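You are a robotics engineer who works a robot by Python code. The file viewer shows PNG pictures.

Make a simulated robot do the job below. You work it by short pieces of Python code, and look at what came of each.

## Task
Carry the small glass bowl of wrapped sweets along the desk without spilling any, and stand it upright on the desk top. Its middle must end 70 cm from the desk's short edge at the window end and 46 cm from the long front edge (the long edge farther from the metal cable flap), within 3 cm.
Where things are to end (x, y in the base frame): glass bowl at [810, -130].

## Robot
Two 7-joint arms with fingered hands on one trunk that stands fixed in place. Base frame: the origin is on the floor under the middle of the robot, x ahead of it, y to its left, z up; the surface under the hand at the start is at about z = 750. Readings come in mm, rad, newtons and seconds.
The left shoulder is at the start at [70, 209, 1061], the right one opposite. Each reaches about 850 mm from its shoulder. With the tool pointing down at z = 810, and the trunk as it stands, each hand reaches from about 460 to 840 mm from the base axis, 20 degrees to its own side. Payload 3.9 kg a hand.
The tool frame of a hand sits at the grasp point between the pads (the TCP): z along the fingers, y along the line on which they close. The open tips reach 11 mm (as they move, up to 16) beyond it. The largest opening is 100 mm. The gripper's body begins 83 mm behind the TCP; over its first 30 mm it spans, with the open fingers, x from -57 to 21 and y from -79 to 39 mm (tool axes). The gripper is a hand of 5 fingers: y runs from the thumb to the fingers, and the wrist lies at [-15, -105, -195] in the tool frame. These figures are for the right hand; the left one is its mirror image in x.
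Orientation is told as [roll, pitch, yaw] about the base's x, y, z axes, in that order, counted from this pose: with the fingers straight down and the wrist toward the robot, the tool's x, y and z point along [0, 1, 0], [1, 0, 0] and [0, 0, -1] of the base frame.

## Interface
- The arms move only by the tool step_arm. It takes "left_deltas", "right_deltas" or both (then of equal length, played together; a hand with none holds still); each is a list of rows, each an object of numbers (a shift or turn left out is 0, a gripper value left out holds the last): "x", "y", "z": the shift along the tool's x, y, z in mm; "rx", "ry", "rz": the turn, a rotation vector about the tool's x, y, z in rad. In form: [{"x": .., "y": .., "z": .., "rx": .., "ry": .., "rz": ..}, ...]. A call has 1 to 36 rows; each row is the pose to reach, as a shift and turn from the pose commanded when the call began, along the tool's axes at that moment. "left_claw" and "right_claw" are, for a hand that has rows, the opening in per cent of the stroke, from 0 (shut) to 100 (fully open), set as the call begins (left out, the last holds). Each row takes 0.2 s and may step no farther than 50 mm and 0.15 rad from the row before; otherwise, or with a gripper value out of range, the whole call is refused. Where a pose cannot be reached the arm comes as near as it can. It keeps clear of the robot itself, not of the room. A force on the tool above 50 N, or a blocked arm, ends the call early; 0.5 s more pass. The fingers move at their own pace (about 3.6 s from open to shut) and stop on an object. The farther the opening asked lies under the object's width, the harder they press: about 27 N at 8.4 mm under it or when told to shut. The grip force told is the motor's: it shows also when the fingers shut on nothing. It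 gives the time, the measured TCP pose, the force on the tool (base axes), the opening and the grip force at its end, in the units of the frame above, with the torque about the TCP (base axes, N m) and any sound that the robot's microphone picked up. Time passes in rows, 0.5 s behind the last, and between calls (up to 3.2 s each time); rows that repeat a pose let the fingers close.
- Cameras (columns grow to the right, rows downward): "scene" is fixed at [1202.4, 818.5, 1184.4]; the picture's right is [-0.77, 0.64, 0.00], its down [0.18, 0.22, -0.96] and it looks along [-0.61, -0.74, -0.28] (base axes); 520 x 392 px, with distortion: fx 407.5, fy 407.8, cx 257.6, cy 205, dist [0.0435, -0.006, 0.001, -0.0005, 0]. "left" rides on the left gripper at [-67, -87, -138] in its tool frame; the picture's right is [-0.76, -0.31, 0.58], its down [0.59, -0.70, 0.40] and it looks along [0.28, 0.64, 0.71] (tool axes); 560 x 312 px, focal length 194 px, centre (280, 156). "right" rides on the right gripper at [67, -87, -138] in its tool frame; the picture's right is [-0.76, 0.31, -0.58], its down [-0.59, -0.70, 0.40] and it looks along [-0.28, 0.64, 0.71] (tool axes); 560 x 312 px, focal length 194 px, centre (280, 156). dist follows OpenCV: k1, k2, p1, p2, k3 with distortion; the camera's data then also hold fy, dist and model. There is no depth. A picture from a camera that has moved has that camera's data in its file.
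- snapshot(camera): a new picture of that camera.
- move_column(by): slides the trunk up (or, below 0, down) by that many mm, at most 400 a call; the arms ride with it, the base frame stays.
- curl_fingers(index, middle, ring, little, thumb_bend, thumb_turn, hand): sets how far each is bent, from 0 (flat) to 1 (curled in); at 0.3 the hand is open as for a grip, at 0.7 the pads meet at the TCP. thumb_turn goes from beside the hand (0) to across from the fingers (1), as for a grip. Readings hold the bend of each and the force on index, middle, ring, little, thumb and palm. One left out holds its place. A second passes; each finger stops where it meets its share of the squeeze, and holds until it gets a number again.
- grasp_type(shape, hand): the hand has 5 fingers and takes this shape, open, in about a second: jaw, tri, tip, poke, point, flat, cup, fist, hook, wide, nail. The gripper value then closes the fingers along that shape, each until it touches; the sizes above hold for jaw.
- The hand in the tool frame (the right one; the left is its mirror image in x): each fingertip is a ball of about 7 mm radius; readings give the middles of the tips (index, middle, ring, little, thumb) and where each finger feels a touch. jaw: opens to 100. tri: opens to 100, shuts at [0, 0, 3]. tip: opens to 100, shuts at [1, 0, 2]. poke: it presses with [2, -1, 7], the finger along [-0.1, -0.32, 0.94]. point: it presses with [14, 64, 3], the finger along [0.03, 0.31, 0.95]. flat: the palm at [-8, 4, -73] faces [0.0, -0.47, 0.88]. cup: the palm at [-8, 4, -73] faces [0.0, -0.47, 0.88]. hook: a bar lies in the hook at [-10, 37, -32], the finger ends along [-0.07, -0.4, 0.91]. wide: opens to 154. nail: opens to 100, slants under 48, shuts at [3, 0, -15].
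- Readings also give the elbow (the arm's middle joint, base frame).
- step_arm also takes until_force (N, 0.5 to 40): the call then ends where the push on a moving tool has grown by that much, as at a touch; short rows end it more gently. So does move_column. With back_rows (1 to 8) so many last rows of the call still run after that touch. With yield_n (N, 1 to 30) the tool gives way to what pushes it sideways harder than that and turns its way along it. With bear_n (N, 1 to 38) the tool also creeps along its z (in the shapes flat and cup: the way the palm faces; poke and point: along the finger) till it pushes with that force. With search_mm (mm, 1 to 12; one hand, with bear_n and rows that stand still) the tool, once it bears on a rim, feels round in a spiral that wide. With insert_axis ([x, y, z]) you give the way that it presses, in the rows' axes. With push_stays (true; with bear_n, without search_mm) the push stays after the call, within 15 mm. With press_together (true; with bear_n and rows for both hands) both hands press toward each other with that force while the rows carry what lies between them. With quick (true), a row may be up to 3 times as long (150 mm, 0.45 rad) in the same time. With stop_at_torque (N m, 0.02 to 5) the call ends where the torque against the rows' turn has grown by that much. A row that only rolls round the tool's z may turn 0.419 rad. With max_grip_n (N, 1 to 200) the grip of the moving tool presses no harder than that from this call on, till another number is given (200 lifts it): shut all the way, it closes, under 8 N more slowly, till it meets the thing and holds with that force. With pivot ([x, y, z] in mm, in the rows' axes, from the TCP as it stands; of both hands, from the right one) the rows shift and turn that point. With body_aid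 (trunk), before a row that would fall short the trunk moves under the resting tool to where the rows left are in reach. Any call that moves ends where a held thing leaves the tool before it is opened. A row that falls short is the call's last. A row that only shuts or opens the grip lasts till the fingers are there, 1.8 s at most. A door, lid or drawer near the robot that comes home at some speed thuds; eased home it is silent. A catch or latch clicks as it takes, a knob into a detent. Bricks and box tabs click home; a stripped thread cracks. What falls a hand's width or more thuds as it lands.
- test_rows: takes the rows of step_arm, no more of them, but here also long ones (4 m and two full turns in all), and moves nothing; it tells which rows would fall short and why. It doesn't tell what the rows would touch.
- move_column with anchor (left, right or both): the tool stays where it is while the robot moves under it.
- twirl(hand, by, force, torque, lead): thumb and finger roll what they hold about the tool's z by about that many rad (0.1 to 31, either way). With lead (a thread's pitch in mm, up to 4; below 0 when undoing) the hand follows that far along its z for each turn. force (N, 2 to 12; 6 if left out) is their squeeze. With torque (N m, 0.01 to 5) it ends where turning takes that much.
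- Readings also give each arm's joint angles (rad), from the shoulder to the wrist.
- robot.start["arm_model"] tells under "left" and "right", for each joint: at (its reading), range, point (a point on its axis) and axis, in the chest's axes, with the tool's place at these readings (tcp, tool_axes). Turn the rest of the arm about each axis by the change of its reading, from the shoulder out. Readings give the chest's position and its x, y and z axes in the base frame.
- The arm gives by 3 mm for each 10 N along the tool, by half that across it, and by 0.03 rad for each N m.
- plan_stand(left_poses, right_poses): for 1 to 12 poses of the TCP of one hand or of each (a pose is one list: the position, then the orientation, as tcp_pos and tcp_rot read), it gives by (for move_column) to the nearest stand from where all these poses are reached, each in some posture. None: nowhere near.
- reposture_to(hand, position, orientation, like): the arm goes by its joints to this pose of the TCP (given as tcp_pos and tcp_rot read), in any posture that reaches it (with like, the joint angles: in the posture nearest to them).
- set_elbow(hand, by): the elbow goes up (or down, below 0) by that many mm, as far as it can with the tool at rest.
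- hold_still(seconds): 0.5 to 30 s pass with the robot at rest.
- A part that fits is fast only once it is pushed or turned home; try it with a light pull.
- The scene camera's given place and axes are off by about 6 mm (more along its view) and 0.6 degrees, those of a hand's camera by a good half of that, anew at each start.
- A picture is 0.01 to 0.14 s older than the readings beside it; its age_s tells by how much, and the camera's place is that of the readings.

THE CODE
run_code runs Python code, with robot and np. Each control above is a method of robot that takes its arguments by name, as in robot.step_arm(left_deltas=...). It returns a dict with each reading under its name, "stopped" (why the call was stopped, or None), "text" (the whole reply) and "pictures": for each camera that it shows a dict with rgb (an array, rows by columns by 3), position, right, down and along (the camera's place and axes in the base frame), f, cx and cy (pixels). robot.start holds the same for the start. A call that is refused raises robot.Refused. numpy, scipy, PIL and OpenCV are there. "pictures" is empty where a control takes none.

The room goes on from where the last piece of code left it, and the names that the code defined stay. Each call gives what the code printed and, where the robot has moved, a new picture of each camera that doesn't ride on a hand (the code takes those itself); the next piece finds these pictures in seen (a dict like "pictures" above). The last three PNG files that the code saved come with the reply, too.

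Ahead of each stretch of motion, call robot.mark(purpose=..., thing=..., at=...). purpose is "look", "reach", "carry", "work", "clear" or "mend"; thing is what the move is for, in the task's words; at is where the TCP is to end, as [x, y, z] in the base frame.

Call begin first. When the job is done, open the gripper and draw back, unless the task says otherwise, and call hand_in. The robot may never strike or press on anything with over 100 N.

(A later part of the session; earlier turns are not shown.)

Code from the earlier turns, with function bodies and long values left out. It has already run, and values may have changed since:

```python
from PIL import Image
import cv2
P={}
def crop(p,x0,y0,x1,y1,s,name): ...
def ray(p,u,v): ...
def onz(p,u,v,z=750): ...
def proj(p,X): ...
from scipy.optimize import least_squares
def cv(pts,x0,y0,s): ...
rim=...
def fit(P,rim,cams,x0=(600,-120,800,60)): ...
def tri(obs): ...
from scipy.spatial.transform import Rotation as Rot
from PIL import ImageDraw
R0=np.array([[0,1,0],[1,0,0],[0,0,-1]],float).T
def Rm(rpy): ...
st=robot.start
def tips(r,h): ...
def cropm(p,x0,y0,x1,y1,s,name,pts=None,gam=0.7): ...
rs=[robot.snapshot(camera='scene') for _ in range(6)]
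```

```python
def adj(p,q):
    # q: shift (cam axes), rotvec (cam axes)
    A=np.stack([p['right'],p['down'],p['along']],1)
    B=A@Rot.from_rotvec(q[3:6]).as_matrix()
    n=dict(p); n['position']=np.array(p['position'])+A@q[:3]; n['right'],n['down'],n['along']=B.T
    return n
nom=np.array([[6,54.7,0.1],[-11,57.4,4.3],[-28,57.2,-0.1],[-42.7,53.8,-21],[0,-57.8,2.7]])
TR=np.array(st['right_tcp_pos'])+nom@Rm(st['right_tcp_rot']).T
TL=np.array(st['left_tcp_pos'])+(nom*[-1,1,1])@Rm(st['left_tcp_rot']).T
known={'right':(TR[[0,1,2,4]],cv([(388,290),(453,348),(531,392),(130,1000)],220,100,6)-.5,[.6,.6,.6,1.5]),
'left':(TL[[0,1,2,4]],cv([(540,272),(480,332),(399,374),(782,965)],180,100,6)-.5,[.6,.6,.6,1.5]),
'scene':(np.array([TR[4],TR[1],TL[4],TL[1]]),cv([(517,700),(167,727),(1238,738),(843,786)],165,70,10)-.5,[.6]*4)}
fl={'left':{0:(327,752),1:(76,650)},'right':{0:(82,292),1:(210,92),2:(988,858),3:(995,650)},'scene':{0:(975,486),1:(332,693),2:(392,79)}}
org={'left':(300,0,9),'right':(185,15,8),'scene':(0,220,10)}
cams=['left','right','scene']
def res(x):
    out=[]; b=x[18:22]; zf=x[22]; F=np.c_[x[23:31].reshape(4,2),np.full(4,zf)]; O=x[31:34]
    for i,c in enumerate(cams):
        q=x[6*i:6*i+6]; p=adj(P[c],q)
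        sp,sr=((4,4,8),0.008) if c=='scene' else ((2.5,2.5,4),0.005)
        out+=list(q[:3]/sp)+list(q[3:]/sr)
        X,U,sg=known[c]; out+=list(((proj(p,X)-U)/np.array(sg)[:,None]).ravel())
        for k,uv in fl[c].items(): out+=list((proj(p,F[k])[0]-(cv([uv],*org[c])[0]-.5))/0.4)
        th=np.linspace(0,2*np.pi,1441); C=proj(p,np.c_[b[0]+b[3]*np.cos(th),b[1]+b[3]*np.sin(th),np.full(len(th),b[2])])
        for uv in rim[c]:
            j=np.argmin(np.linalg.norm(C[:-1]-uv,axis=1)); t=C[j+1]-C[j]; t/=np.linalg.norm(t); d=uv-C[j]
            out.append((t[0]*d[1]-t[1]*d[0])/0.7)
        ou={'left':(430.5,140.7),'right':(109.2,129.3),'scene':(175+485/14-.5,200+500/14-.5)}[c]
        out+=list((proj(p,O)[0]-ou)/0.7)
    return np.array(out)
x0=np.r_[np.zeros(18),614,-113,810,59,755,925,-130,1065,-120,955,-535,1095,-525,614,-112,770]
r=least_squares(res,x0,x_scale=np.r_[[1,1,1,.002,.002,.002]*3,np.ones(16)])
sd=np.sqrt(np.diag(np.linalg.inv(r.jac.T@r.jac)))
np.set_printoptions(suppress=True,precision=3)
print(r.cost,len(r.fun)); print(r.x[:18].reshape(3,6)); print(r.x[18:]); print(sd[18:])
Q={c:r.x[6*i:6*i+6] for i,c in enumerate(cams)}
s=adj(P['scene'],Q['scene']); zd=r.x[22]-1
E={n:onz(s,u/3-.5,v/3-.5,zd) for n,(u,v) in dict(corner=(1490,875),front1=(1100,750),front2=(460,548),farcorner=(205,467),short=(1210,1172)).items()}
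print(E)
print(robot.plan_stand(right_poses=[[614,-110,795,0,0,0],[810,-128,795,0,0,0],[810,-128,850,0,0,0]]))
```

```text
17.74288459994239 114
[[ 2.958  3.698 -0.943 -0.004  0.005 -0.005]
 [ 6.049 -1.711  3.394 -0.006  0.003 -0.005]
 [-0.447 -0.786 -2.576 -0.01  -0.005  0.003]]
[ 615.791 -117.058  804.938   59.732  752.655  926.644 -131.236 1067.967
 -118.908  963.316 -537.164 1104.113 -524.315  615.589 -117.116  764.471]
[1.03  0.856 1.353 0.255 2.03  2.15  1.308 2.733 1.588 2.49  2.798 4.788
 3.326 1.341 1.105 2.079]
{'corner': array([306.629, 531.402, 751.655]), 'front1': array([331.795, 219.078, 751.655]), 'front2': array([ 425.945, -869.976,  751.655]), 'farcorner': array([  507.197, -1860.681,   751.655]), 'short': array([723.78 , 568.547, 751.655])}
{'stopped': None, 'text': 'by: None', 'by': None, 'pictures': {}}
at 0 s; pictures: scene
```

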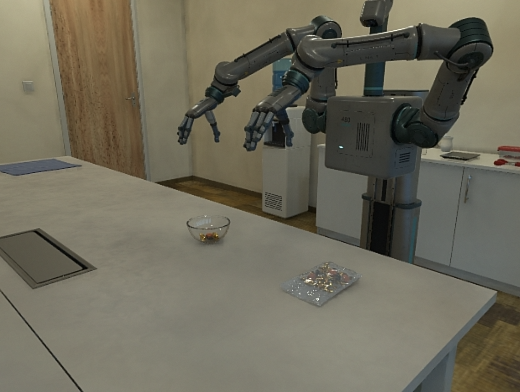

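```python
B=r.x[18:22].copy()
for c,uv in (('left',cv([(70,542)],300,0,9)[0]-.5),('right',cv([(340,103)],185,15,8)[0]-.5),('right',cv([(1075,645)],185,15,8)[0]-.5)):
    print('back edge',onz(adj(P[c],Q[c]),*uv,751))
for uv in [(560,655),(615,930)]: print('short',onz(adj(P['left'],Q['left']),uv[0]/3-.5,uv[1]/3-.5,751))
cur=[np.array(st['right_tcp_pos']),Rm(st['right_tcp_rot'])]
def rows(poses,base=None):
    p0,Rb=base or cur; out=[]
    for p,R in poses:
        d=Rb.T@(np.array(p)-p0); w=Rot.from_matrix(Rb.T@R).as_rotvec()
        out.append(dict(zip(['x','y','z','rx','ry','rz'],map(float,np.r_[d,w]))))
    return out
for ph,pt,yw in [(20,3,-29),(25,3,-33),(25,5,-33),(30,2,-38)]:
    rpy=np.radians([ph,-pt,yw]); R=Rm(rpy); a=np.array([-np.sin(rpy[2]),np.cos(rpy[2]),0])
    g=np.r_[B[:2],792]+15*a; t=np.array([812,-129,792])+15*a
    print(ph,pt,yw,robot.plan_stand(right_poses=[list(map(float,np.r_[g,rpy])),list(map(float,np.r_[t,rpy]))])['text'])
    print(robot.test_rows(right_deltas=rows([(g+[0,0,60],R),(g,R),(g+[0,0,35],R),(t+[0,0,35],R),(t,R)]))['text'])
```

```text
back edge [1124.553 -156.012  751.   ]
back edge [1124.333 -154.64   751.   ]
back edge [1160.286 -577.249  751.   ]
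short [998.024 589.824 751.   ]
short [670.045 564.676 751.   ]
20 3 -29 by: None
every row is in reach
right fingertips at the last pose, as now bent (base frame): [[870.0, -137.0, 796.0], [865.0, -151.0, 787.0], [856.0, -167.0, 785.0], [842.0, -183.0, 799.0], [769.0, -87.0, 785.0]]
25 3 -33 by: None
every row is in reach
right fingertips at the last pose, as now bent (base frame): [[869.0, -142.0, 797.0], [863.0, -155.0, 786.0], [854.0, -169.0, 782.0], [838.0, -185.0, 795.0], [772.0, -84.0, 785.0]]
25 5 -33 by: None
every row is in reach
right fingertips at the last pose, as now bent (base frame): [[869.0, -142.0, 799.0], [864.0, -155.0, 788.0], [855.0, -169.0, 784.0], [838.0, -185.0, 797.0], [772.0, -84.0, 783.0]]
30 2 -38 by: None
every row is in reach
right fingertips at the last pose, as now bent (base frame): [[867.0, -147.0, 796.0], [861.0, -158.0, 784.0], [851.0, -172.0, 779.0], [833.0, -187.0, 790.0], [776.0, -80.0, 787.0]]
at 0 s; pictures: scene
```

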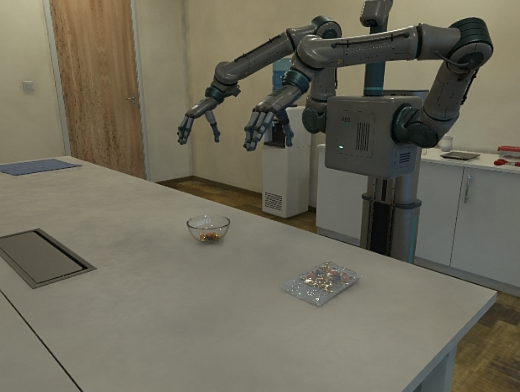

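```python
for ph,pt,yw in [(0,0,0),(10,0,-18),(15,2,-24),(20,3,-29),(25,3,-33)]:
    rpy=np.radians([ph,-pt,yw]); R=Rm(rpy); a=np.array([-np.sin(rpy[2]),np.cos(rpy[2]),0])
    off=6+ph*0.4
    g=np.r_[B[:2],792]+off*a; t=np.array([815,-129,792])+off*a
    w=t+R@[-15,-105,-195]
    print('##',ph,pt,yw,'wrist dist',np.linalg.norm(w-[70,-209,1061]).round(),np.linalg.norm((w-[70,-209,1061])[:2]).round())
    print(robot.test_rows(right_deltas=rows([(g+[0,0,60],R),(g,R),(g+[0,0,35],R),(t+[0,0,35],R),(t,R),(t+[8,0,0],R),(t+[16,0,0],R),(t+[24,0,0],R)]))['text'])
```

```text
## 0 0 0 wrist dist 648.0 644.0
right hand would fall short: row 1, 4, 5, 6, 7, 8 (row 1: the arm would meet the robot's body; short by 68.0 mm and 0.052 rad; no clear posture reaches the last pose from here; with body_aid the robot looks for a place from which the rows are in reach)
right fingertips at the last pose, as now bent (base frame): [[894.0, -117.0, 791.0], [896.0, -134.0, 787.0], [896.0, -151.0, 791.0], [892.0, -166.0, 812.0], [781.0, -123.0, 788.0]]
## 10 0 -18 wrist dist 643.0 638.0
right hand would fall short: row 1, 4, 5, 6, 7, 8 (row 1: the arm would meet the robot's body; short by 94.0 mm and 0.07 rad; no clear posture reaches the last pose from here; with body_aid the robot looks for a place from which the rows are in reach)
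right fingertips at the last pose, as now bent (base frame): [[896.0, -131.0, 792.0], [893.0, -147.0, 785.0], [887.0, -163.0, 786.0], [878.0, -180.0, 804.0], [787.0, -101.0, 788.0]]
## 15 2 -24 wrist dist 633.0 626.0
right hand would fall short: row 1, 5, 6, 7, 8 (row 1: the arm would meet the robot's body; short by 59.0 mm and 0.07 rad; no clear posture reaches the last pose from here; with body_aid the robot looks for a place from which the rows are in reach)
right fingertips at the last pose, as now bent (base frame): [[896.0, -135.0, 795.0], [892.0, -150.0, 787.0], [885.0, -166.0, 786.0], [873.0, -182.0, 802.0], [791.0, -94.0, 786.0]]
## 20 3 -29 wrist dist 625.0 618.0
right hand would fall short: row 6, 7, 8 (row 6: the arm is stretched; short by 4.0 mm and 0.0 rad; no clear posture reaches the last pose from here; with body_aid the robot looks for a place from which the rows are in reach)
right fingertips at the last pose, as now bent (base frame): [[896.0, -138.0, 796.0], [891.0, -152.0, 787.0], [883.0, -168.0, 785.0], [868.0, -184.0, 799.0], [796.0, -88.0, 785.0]]
## 25 3 -33 wrist dist 619.0 611.0
right hand would fall short: row 7, 8 (row 7: the arm is stretched; short by 7.0 mm and 0.0 rad; no clear posture reaches the last pose from here; with body_aid the robot looks for a place from which the rows are in reach)
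right fingertips at the last pose, as now bent (base frame): [[896.0, -141.0, 797.0], [891.0, -154.0, 786.0], [882.0, -168.0, 782.0], [866.0, -184.0, 795.0], [800.0, -83.0, 785.0]]
at 0 s; pictures: scene
```

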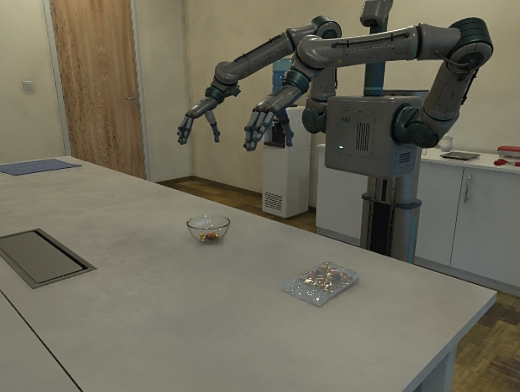

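```python
rpy=np.radians([26,-4,-33]); RG=Rm(rpy)
av=np.array([-np.sin(rpy[2]),np.cos(rpy[2]),0]); cvv=np.array([np.cos(rpy[2]),np.sin(rpy[2]),0])
G=np.r_[B[:2],793]+15*av
def line(p1,R1,n):
    p0,Ra=cur; w=Rot.from_matrix(Ra.T@R1).as_rotvec(); out=[]
    for i in range(1,n+1):
        u=i/n; u=u*u*(3-2*u); out.append((p0+(np.array(p1)-p0)*u,Ra@Rot.from_rotvec(w*u).as_matrix()))
    return out
def show(r):
    print('stopped',r['stopped'])
    print('\n'.join(l for l in r['text'].splitlines() if not l.startswith('left_')))
def go(poses,**k):
    r=robot.step_arm(right_deltas=rows(poses),**k)
    if r['stopped']: cur[:]=[np.array(r['right_tcp_pos']),Rm(r['right_tcp_rot'])]
    else: cur[:]=[np.array(poses[-1][0]),poses[-1][1]]
    show(r); return r
path=line(G+[0,0,55],RG,11)
T=np.array([815,-129,793])+15*av
tt=robot.test_rows(right_deltas=rows(path+[(G,RG),(G+[0,0,35],RG),(T+[0,0,35],RG),(T,RG)]))['text']; print(tt)
if tt.startswith('every row'):
    robot.mark(purpose='reach',thing='glass bowl',at=[float(v) for v in G])
    r1=robot.grasp_type(shape='wide',hand='right')
    r1=go(path)
    p1=robot.snapshot(camera='right')['pictures']['right']
    def circ(b,dr=0): 
        th=np.linspace(0,2*np.pi,72); return np.c_[b[0]+(b[3]+dr)*np.cos(th),b[1]+(b[3]+dr)*np.sin(th),np.full(len(th),b[2])]
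    cropm(adj(p1,Q['right']),0,0,560,312,3,'a.png',np.vstack([circ(B),tips(r1,'right')]))
    print(tips(r1,'right'))
```

```text
every row is in reach
right fingertips at the last pose, as now bent (base frame): [[872.0, -142.0, 799.0], [867.0, -155.0, 788.0], [858.0, -169.0, 784.0], [841.0, -185.0, 796.0], [775.0, -84.0, 785.0]]
stopped None
t: 3.5
right_tcp_pos: [623.5, -104.2, 847.4]
right_tcp_rot: [0.451, -0.075, -0.58]
right_wrist_force: [1.2, 0.4, -0.5]
right_ft_torque: [0.02, -0.01, 0.02]
right_finger_gap: 153.4
right_finger_force: 0.0
right_shape: wide
right_bend: [0.1, 0.13, 0.1, 0.0, 0.0, 1.0]
right_finger forces: [0.0, 0.1, 0.0, 0.0, 0.1, 0.1]
right_fingertips: [[5.6, 83.1, -20.1], [-11.7, 84.1, -16.5], [-28.5, 85.4, -19.7], [-46.6, 75.6, -42.2], [-0.7, -85.1, -14.0]]
right_joint angles: [2.428, 0.143, 0.333, 1.897, 0.801, 0.583, -0.485]
right_elbow: [276.9, -241.7, 1260.7]
right joints allow a turn about the tool's z of: [5.236, -5.236]
trunk travel left (down, up): [-703.0, 137.0]
chest position: [0.8, -0.4, 1060.1]
chest axes: [[1.0, 0.0, -0.0001], [0.0, 1.0, 0.0], [0.0001, 0.0, 1.0]]
[[ 689.489 -151.882  874.1  ]
 [ 683.326 -164.583  863.425]
 [ 675.638 -179.29   859.092]
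 [ 652.387 -195.256  870.684]
 [ 548.057  -62.821  853.284]]
at 4 s; pictures: scene, a.png
```

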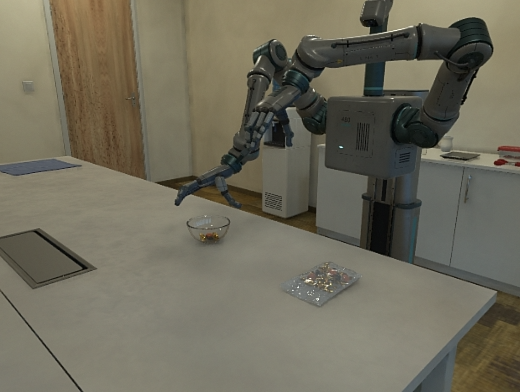

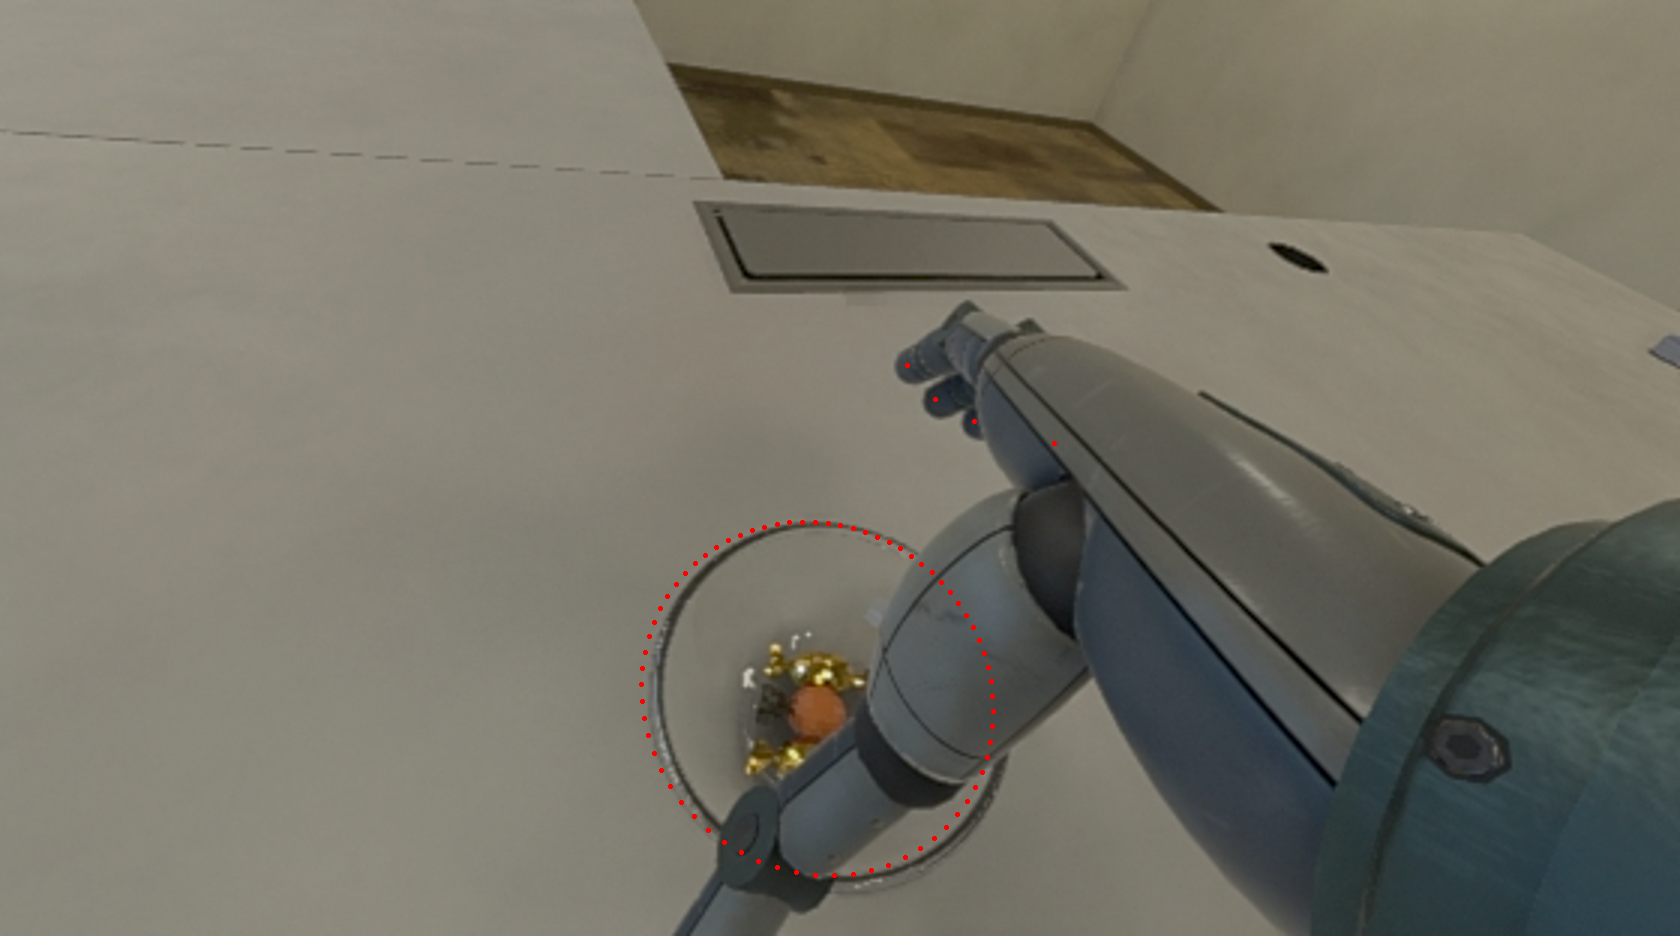

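```python
def snap(c,n=3):
    ps=[robot.snapshot(camera=c)['pictures'][c] for _ in range(n)]
    p=dict(ps[-1]); p['rgb']=np.mean([q['rgb'].astype(float) for q in ps],0).round().astype(np.uint8); return p
P1={c:snap(c) for c in cams}
print({k:v for k,v in P1['right'].items() if k!='rgb'}); print({k:v for k,v in p1.items() if k!='rgb'})
cropm(P1['right'],205,162,355,312,7,'a.png')
cropm(adj(P1['left'],Q['left']),360,40,560,220,6,'b.png',np.vstack([circ(B),tips(r1,'right')]))
cropm(adj(P1['scene'],Q['scene']),160,140,280,255,9,'c.png',np.vstack([circ(B)[::4],tips(r1,'right')]))
```

```text
{'position': array([541.7, -51.7, 992.9]), 'right': array([-0.266, -0.94 ,  0.212]), 'down': array([-0.745,  0.061, -0.664]), 'along': array([ 0.612, -0.335, -0.717]), 'f': 194.5, 'cx': 280.0, 'cy': 156.0, 'age_s': 0.016}
{'position': array([541.7, -51.7, 992.9]), 'right': array([-0.266, -0.94 ,  0.212]), 'down': array([-0.745,  0.061, -0.664]), 'along': array([ 0.612, -0.335, -0.717]), 'f': 194.5, 'cx': 280.0, 'cy': 156.0, 'age_s': 0.016}
at 4 s; pictures: a.png, b.png, c.png
```

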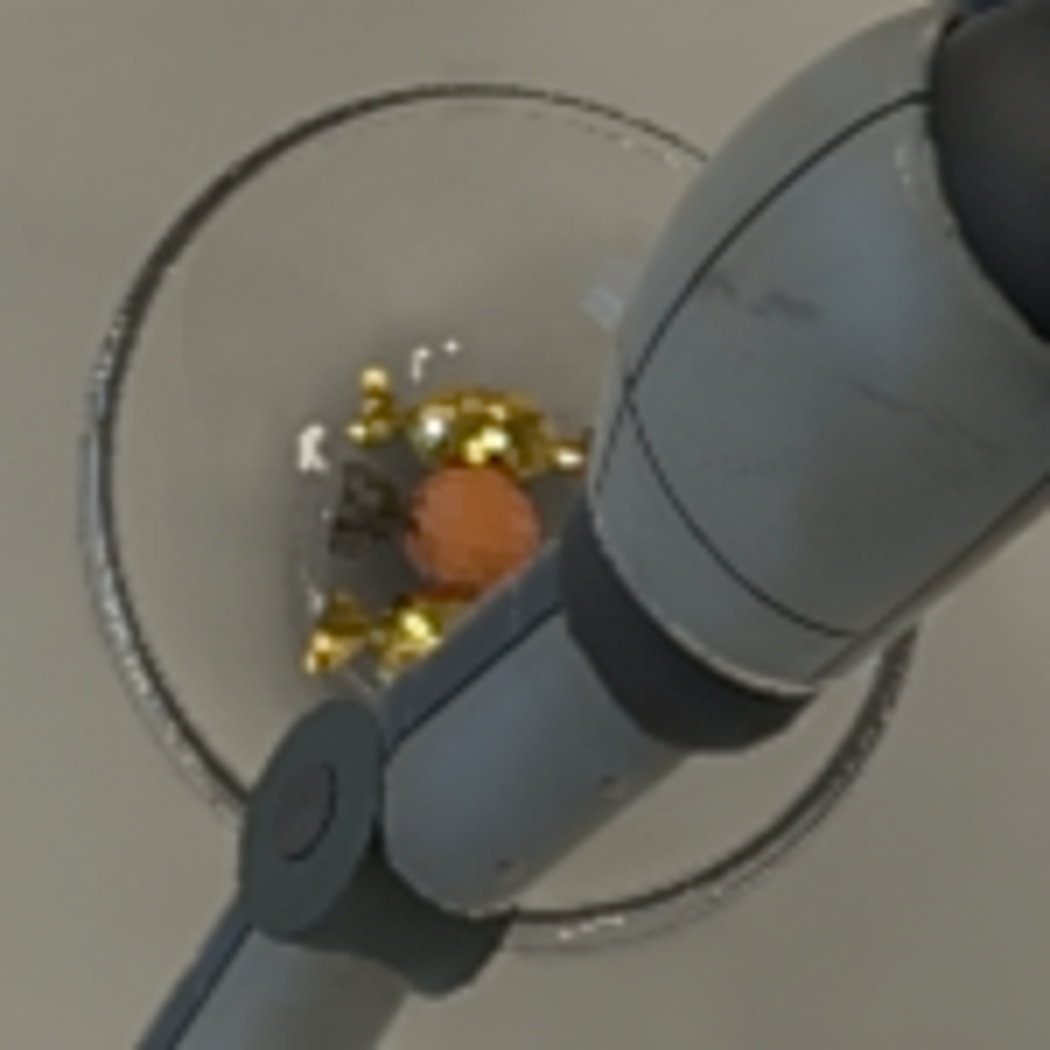

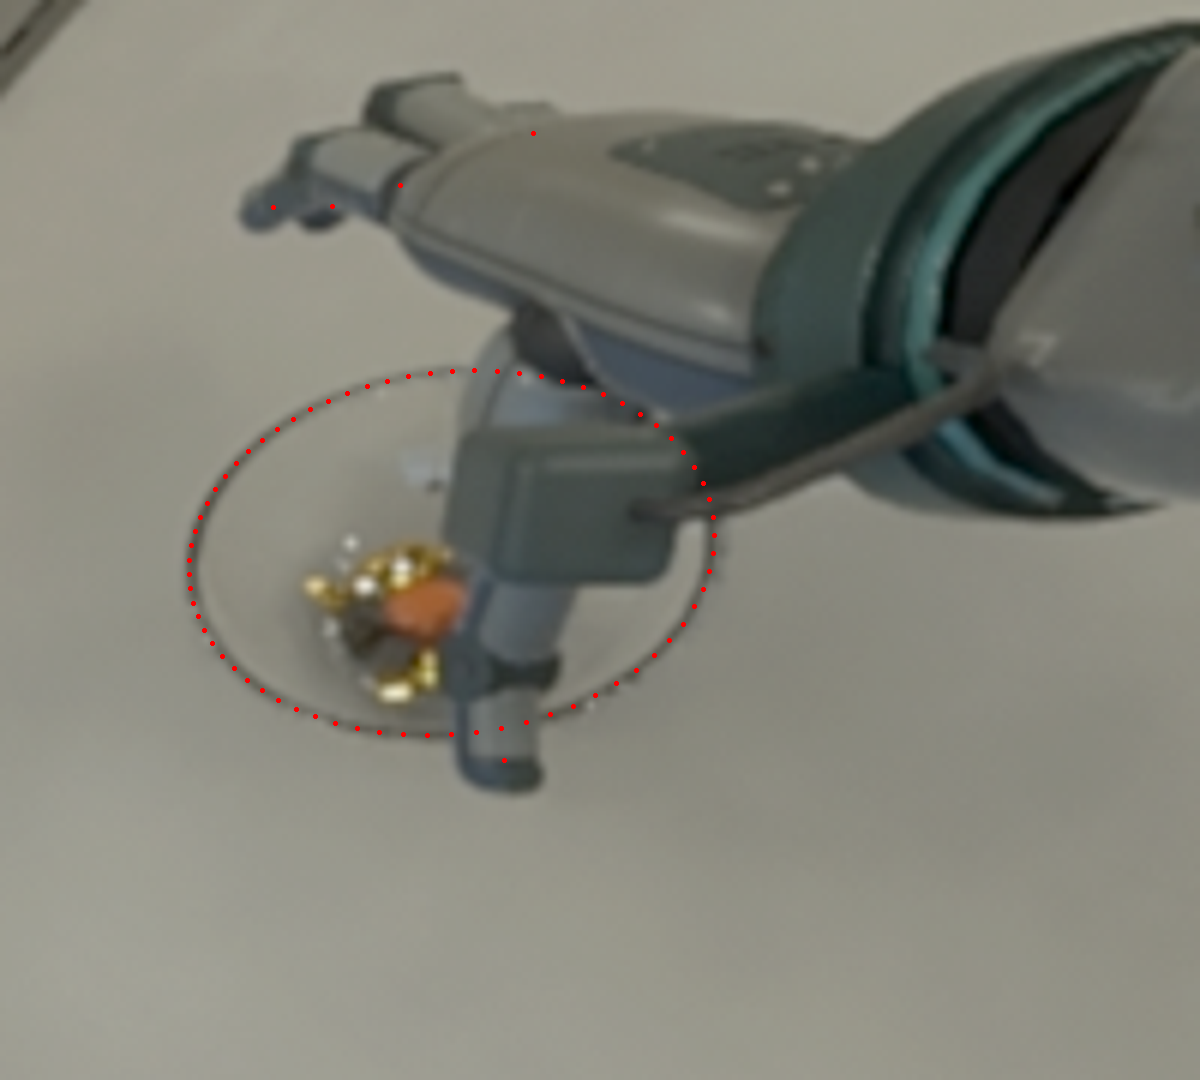

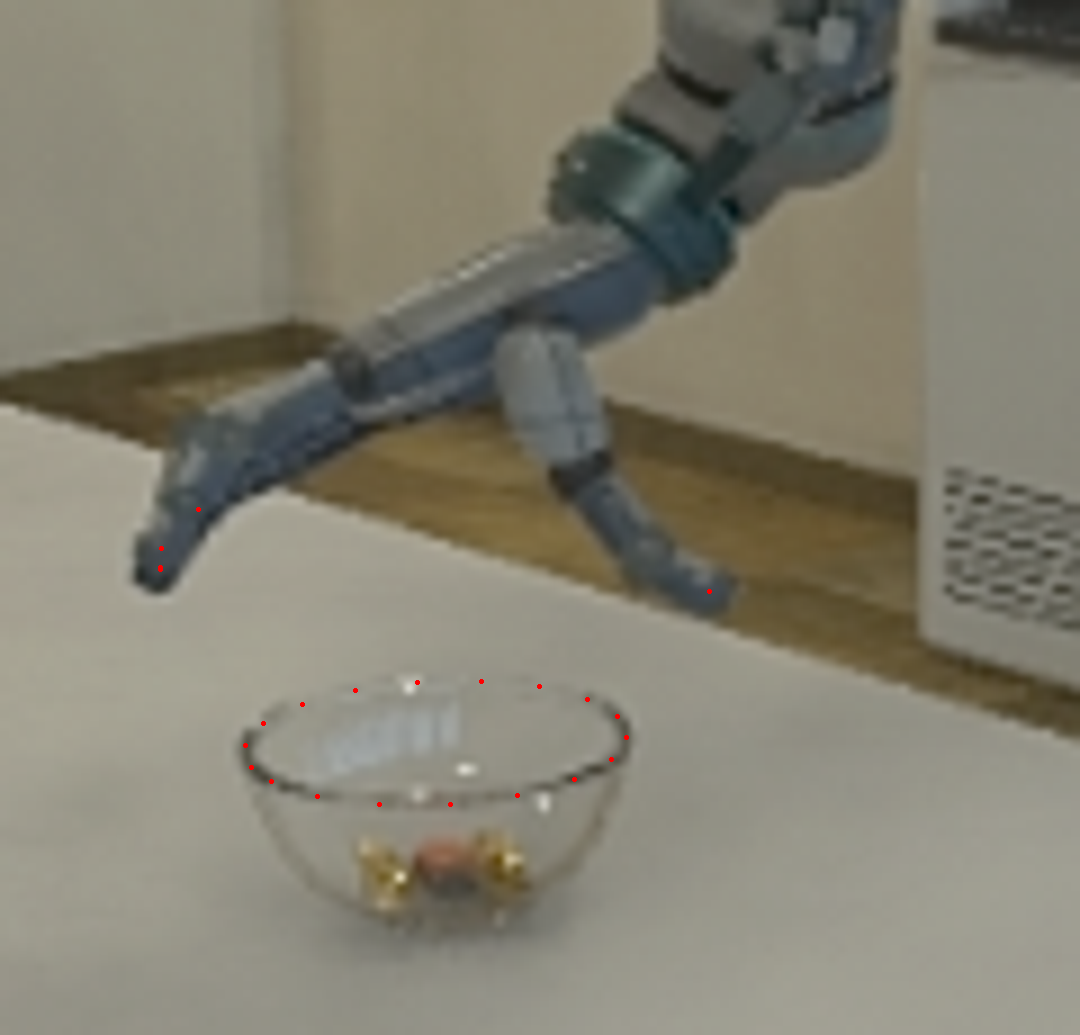

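```python
rim1=cv([(100,470),(112,360),(160,255),(235,172),(340,112),(470,92),(580,106),(680,148),(112,590),(165,715),(225,797),(560,925),(660,908),(760,857),(840,775),(892,670)],205,162,7)-.5
fl1=np.array([(731,293),(693,201),(1130,289),(1054,220)])/3-.5
T1=tips(r1,'right')
def rimres(p,b,U,sg):
    th=np.linspace(0,2*np.pi,1441); C=proj(p,np.c_[b[0]+b[3]*np.cos(th),b[1]+b[3]*np.sin(th),np.full(len(th),b[2])]); out=[]
    for uv in U:
        j=np.argmin(np.linalg.norm(C[:-1]-uv,axis=1)); t=C[j+1]-C[j]; t/=np.linalg.norm(t); d=uv-C[j]
        out.append((t[0]*d[1]-t[1]*d[0])/sg)
    return out
def res2(x):
    out=list(res(x[:34])); b=x[18:22]; F=np.c_[x[23:31].reshape(4,2),np.full(4,x[22])]
    e=x[34:37]; w=x[37:40]; out+=list(e/2.5)+list(w/0.005)   # true hand = read + e
    p=adj(P1['right'],x[6:12]+np.r_[0,0,0,w]); p['position']=p['position']+e
    out+=rimres(p,b,rim1,0.8)+list(((proj(p,F)-fl1)/0.6).ravel())+list((proj(p,x[31:34])[0]-(cv([(473,527)],205,162,7)[0]-.5))/0.8)
    out+=list(((proj(adj(P['left'],x[:6]),T1[[0,1,4]]+e)-(cv([(261,213),(320,210),(499,762)],360,40,6)-.5))/0.7).ravel())
    out+=list(((proj(adj(P['scene'],x[12:18]),T1[[2,4]]+e)-(cv([(156,571),(709,591)],160,140,9)-.5))/0.6).ravel())
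    return np.array(out)
r2=least_squares(res2,np.r_[r.x,np.zeros(6)],x_scale=np.r_[[1,1,1,.002,.002,.002]*3,np.ones(19),[.002]*3])
print(r2.cost,len(r2.fun)); print(r2.x[:18].reshape(3,6)); print(r2.x[18:])
Q2={c:r2.x[6*i:6*i+6] for i,c in enumerate(cams)}; e=r2.x[34:37]
B2=r2.x[18:22].copy(); Bh=B2.copy(); Bh[:3]-=e; print('bowl in hand-reading frame',Bh)
# tip arcs from the three known openings
W=np.array(r1['right_fingertips']); S=np.array([[6,7,2],[-11,7,4],[-27,8,0],[-43,9,-12],[0,-8,3]])
def arc(i):
    pts=np.array([W[i],nom[i],S[i]]); b=[r1['right_bend'][i],0.3,0.7]; bb=np.linspace(b[0],0.7,300)
    return np.stack([np.polyval(np.polyfit(b,pts[:,k],2),bb) for k in range(3)],1),bb
for pt in (4,3):
  for dz in (-13,-16):
    R=Rm(np.radians([26,-pt,-33])); g=Bh[:3]+17*av+[0,0,dz]; print('pitch',pt,'dz',dz)
    for i,n in enumerate('index middle ring little thumb'.split()):
        A,bb=arc(i); X=g+A@R.T-Bh[:3]
        Xc=X-np.outer(np.clip(-X[:,2],0,None)*np.tan(np.radians(26)),av)
        d=np.hypot(np.hypot(Xc[:,0],Xc[:,1])-Bh[3],np.clip(X[:,2],0,None)); j=np.argmax(d<9)
        print('  ',n,'hit',d.min()<9,'bend %.2f tip below rim %.1f a %.1f c %.1f'%(bb[j],-X[j,2],Xc[j]@av,Xc[j]@cvv),A[j].round())
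```

```text
25.57215891947516 156
[[ 2.561  3.934 -0.519 -0.002  0.007 -0.006]
 [ 5.586 -1.633  3.767 -0.006  0.004 -0.005]
 [-0.487 -1.068 -1.205 -0.01  -0.005  0.003]]
[ 615.685 -117.609  805.326   59.658  753.078  926.121 -131.626 1067.382
 -119.384  962.76  -536.902 1102.909 -524.826  615.648 -117.57   764.874
    1.373    1.875    0.141    0.003   -0.005    0.004]
bowl in hand-reading frame [ 614.313 -119.484  805.185   59.658]
pitch 4 dz -13
   index hit True bend 0.21 tip below rim -0.5 a 19.2 c 65.7 [ 6. 66. -7.]
   middle hit True bend 0.23 tip below rim 10.4 a 0.5 c 68.4 [-11.  68.  -3.]
   ring hit True bend 0.24 tip below rim 16.5 a -18.4 c 66.0 [-28.  66.  -5.]
   little hit True bend 0.24 tip below rim 6.0 a -35.4 c 58.7 [-43.  59. -24.]
   thumb hit True bend 0.20 tip below rim 16.5 a 8.1 c -68.1 [ -0. -68.  -1.]
pitch 4 dz -16
   index hit True bend 0.21 tip below rim 2.2 a 18.0 c 66.2 [ 6. 67. -7.]
   middle hit True bend 0.23 tip below rim 13.4 a -1.0 c 68.4 [-11.  68.  -3.]
   ring hit True bend 0.24 tip below rim 19.8 a -19.9 c 65.5 [-28.  65.  -4.]
   little hit True bend 0.25 tip below rim 9.6 a -36.8 c 57.8 [-43.  58. -24.]
   thumb hit True bend 0.19 tip below rim 19.4 a 6.7 c -68.3 [ -0. -68.  -2.]
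pitch 3 dz -13
   index hit True bend 0.21 tip below rim 0.7 a 18.9 c 65.9 [ 6. 66. -7.]
   middle hit True bend 0.23 tip below rim 11.6 a -0.1 c 68.5 [-11.  68.  -3.]
   ring hit True bend 0.24 tip below rim 17.6 a -19.0 c 66.0 [-28.  66.  -5.]
   little hit True bend 0.24 tip below rim 7.2 a -35.9 c 58.5 [-43.  59. -24.]
   thumb hit True bend 0.20 tip below rim 15.4 a 8.7 c -67.9 [ -0. -68.  -1.]
pitch 3 dz -16
   index hit True bend 0.21 tip below rim 3.5 a 17.4 c 66.2 [ 6. 67. -7.]
   middle hit True bend 0.23 tip below rim 14.6 a -1.6 c 68.5 [-11.  68.  -3.]
   ring hit True bend 0.24 tip below rim 21.0 a -20.5 c 65.4 [-28.  65.  -4.]
   little hit True bend 0.26 tip below rim 10.8 a -37.2 c 57.5 [-43.  58. -23.]
   thumb hit True bend 0.20 tip below rim 18.3 a 7.3 c -68.1 [ -0. -68.  -1.]
at 4 s; pictures: none, as the robot has not moved
```

```python
def rect(p,pos,R,x=0,s=5):
    ys=np.arange(105,-105,-1/s); zs=np.arange(-90,20,1/s); Y,Z=np.meshgrid(ys,zs)
    X=np.array(pos)+np.c_[np.full(Y.size,x),Y.ravel(),Z.ravel()]@R.T
    uv=proj(p,X).reshape(*Y.shape,2).astype(np.float32)
    a=(255*(p['rgb']/255.)**0.6).astype(np.uint8)
    im=Image.fromarray(cv2.remap(a,uv[...,0],uv[...,1],cv2.INTER_CUBIC)); d=ImageDraw.Draw(im)
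    for y in range(-100,101,10):
        for z in range(-80,11,10):
            U=(105-y)*s;V=(z+90)*s; d.ellipse([U-1,V-1,U+1,V+1],fill=(255,0,0))
        d.text(((105-y)*s-8,0),str(y),fill=(255,255,0))
    for z in range(-80,11,10): d.text((0,(z+90)*s-5),str(z),fill=(255,255,0))
    return np.array(im)
Image.fromarray(np.vstack([rect(adj(P['scene'],Q2['scene']),st['right_tcp_pos'],Rm(st['right_tcp_rot'])),rect(adj(P1['scene'],Q2['scene']),np.array(r1['right_tcp_pos'])+e,Rm(r1['right_tcp_rot']))])).save('a.png')
for p,rr,uv in ((P['right'],st,cv([(152,985)],220,100,6)[0]),(P1['right'],r1,cv([(308,812)],205,162,7)[0])):
    o,d=ray(adj(p,Q2['right']),*(uv-.5)); R=Rm(rr['right_tcp_rot']); o=R.T@(o-rr['right_tcp_pos']); d=R.T@d
    print([ (o+d*(x-o[0])/d[0]).round(1) for x in (7,9,11)])
```

```text
[array([  7. , -59.5, -15.8]), array([  9. , -60.4, -20.1]), array([ 11. , -61.2, -24.4])]
[array([  7. , -66.1, -32.6]), array([  9. , -66.6, -36.5]), array([ 11. , -67.1, -40.4])]
at 4 s; pictures: a.png
```

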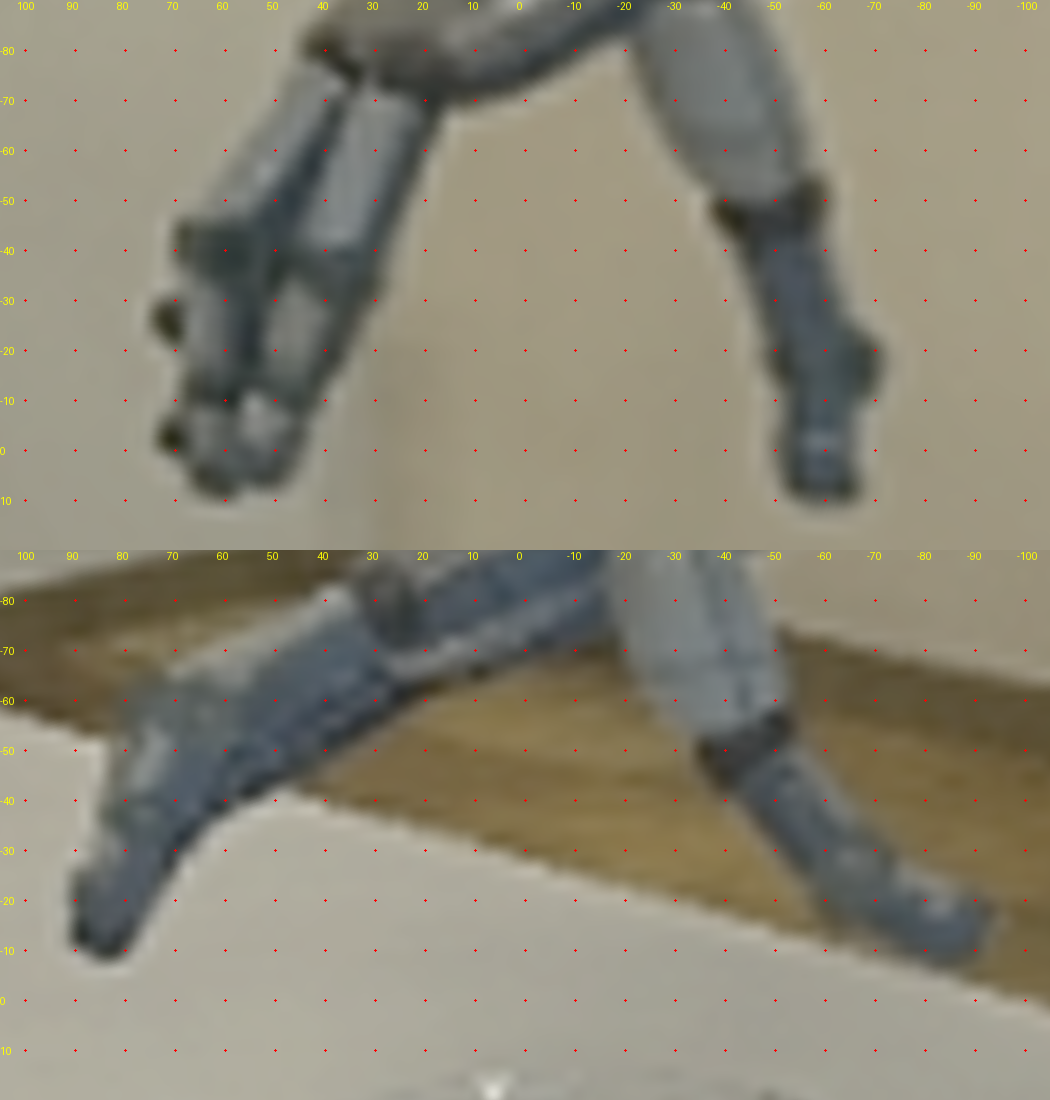

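```python
RG=Rm(np.radians([26,0,-33]))
off=16.5*av-5.5*cvv+[0,0,-13.5]
G=Bh[:3]+off; T=np.array([812,-130,Bh[2]])+off
path=line(G,RG,7)
tt=robot.test_rows(right_deltas=rows(path+[(G+[0,0,30],RG),(T+[0,0,30],RG),(T,RG),(T+[6,0,-6],RG)]))['text']; print(tt)
if tt.startswith('every row'):
    robot.mark(purpose='reach',thing='glass bowl',at=[float(v) for v in G])
    r3=go(path)
    def views(rr,b):
        Pn={c:adj(snap(c),Q2[c]) for c in cams}
        cropm(Pn['right'],170,90,400,312,4,'a.png',circ(np.r_[b[:3]-e,b[3]])[::2])
        u,v=proj(Pn['scene'],b[:3])[0].astype(int)
        cropm(Pn['scene'],u-50,v-45,u+50,v+40,10,'c.png',np.vstack([circ(b)[::6]]))
        u,v=proj(Pn['left'],b[:3])[0].astype(int)
        cropm(Pn['left'],u-80,v-60,u+80,v+60,6,'b.png',np.vstack([circ(b)[::3]]))
        return Pn
    P3=views(r3,B2)
```

```text
every row is in reach
right fingertips at the last pose, as now bent (base frame): [[890.0, -161.0, 806.0], [883.0, -173.0, 794.0], [875.0, -188.0, 791.0], [853.0, -206.0, 803.0], [748.0, -72.0, 797.0]]
stopped None
t: 5.2
right_tcp_pos: [619.5, -102.6, 790.2]
right_tcp_rot: [0.449, -0.004, -0.579]
right_wrist_force: [0.3, -0.2, 0.6]
right_ft_torque: [0.01, 0.03, 0.02]
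right_finger_gap: 153.4
right_finger_force: 0.1
right_shape: wide
right_bend: [0.1, 0.13, 0.1, 0.0, 0.0, 1.0]
right_finger forces: [0.0, 0.0, 0.0, 0.0, 0.0, 0.0]
right_fingertips: [[5.6, 83.1, -20.1], [-11.7, 84.1, -16.5], [-28.5, 85.4, -19.7], [-46.6, 75.6, -42.2], [-0.7, -85.1, -14.0]]
right_joint angles: [2.276, 0.171, 0.344, 1.841, 0.703, 0.581, -0.415]
right_elbow: [306.3, -247.8, 1223.2]
right joints allow a turn about the tool's z of: [5.236, -1.222]
trunk travel left (down, up): [-703.0, 137.0]
chest position: [0.7, -0.2, 1060.0]
chest axes: [[1.0, 0.0, 0.0], [0.0, 1.0, -0.0003], [0.0, 0.0003, 1.0]]
at 5 s; pictures: scene, a.png, c.png, b.png
```

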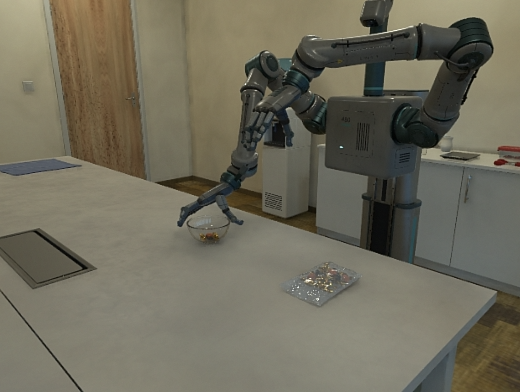

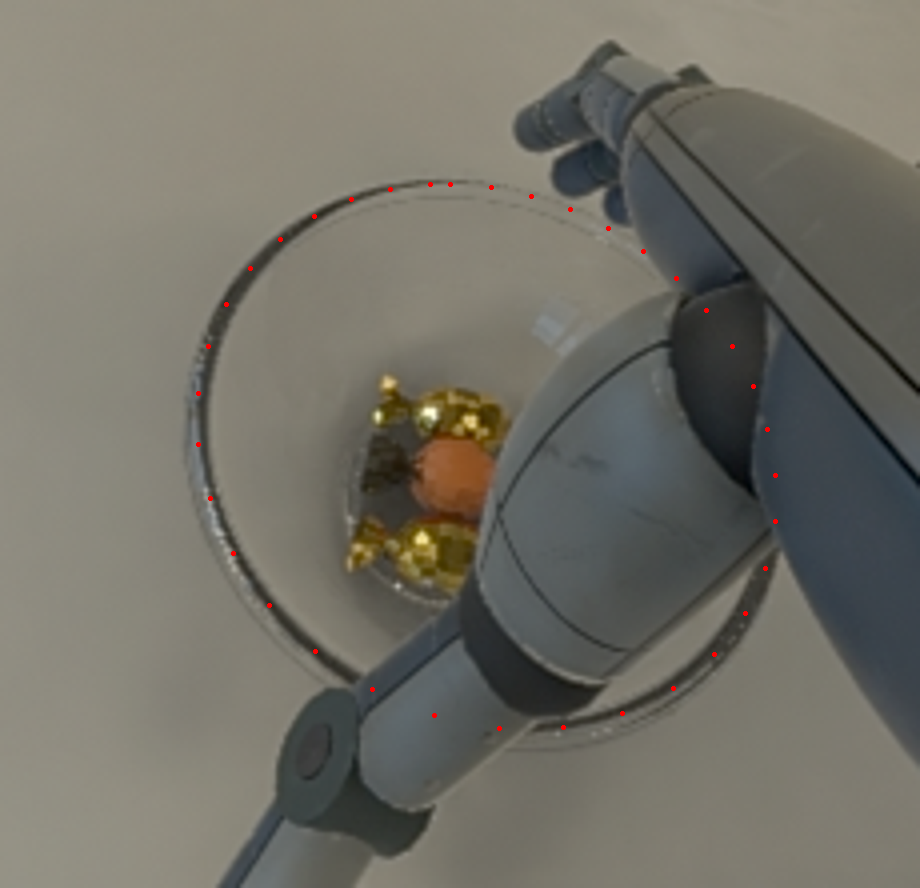

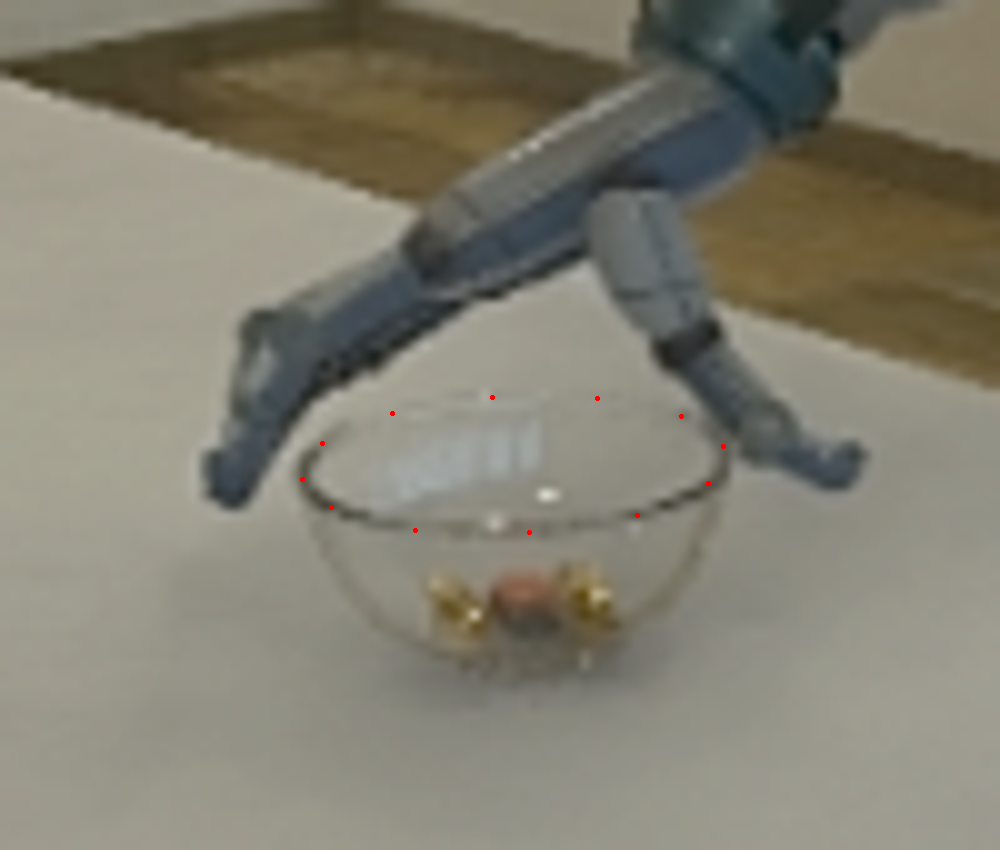

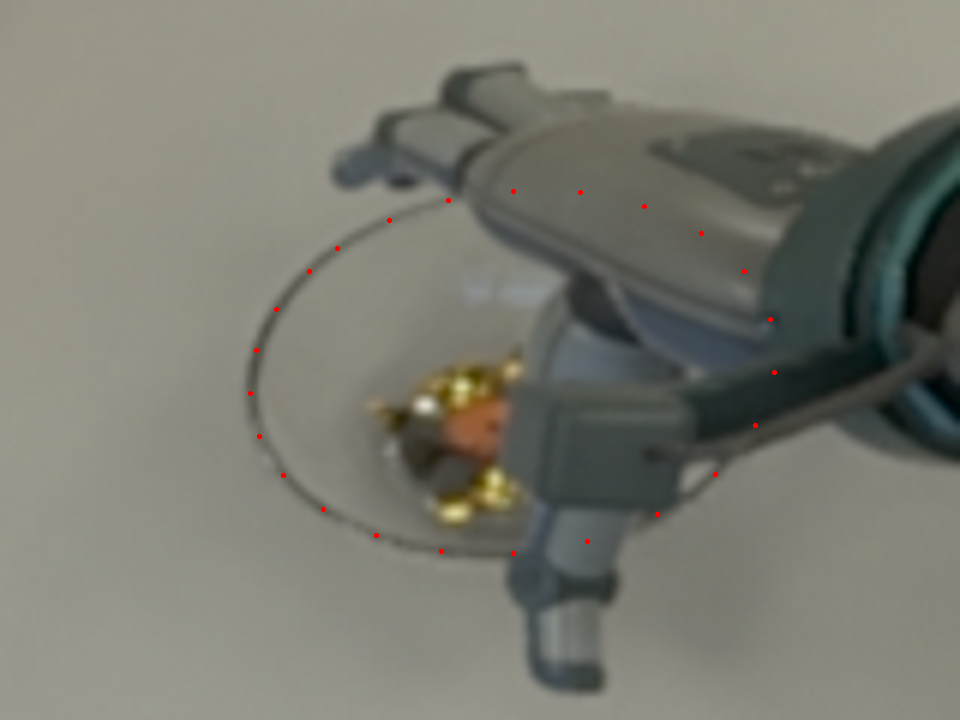

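```python
r4=go([(cur[0],cur[1])],right_claw=0,max_grip_n=12)
P4=views(r4,B2)
```

```text
stopped None
t: 7.1
right_tcp_pos: [619.5, -103.9, 793.2]
right_tcp_rot: [0.451, -0.006, -0.577]
right_wrist_force: [0.8, 1.0, 3.8]
right_mean force: [0.36, -0.27, 1.82]
right_ft_torque: [-0.12, -0.12, -0.03]
right_finger_gap: 123.0
right_finger_force: 11.5
right_shape: wide
right_bend: [0.27, 0.26, 0.2, 0.23, 0.0, 1.0]
right_finger forces: [3.5, 2.6, 0.1, 1.0, 5.3, 0.0]
right_fingertips: [[6.7, 62.8, -5.1], [-11.1, 65.5, -2.6], [-28.6, 72.0, -9.1], [-42.8, 58.7, -24.6], [1.1, -69.6, -3.4]]
right_touch: [[5.3, 56.7, -12.8], [-9.6, 60.0, -18.5], -, [-40.9, 47.7, -34.7], [-1.9, -60.9, -16.1]]
right_joint angles: [2.279, 0.171, 0.342, 1.841, 0.707, 0.579, -0.419]
right_elbow: [303.9, -249.8, 1225.7]
right joints allow a turn about the tool's z of: [5.236, -1.222]
trunk travel left (down, up): [-703.0, 137.0]
chest position: [0.9, -0.4, 1060.0]
chest axes: [[1.0, 0.0, -0.0002], [0.0, 1.0, 0.0], [0.0002, 0.0, 1.0]]
at 7 s; pictures: scene, a.png, c.png, b.png
```

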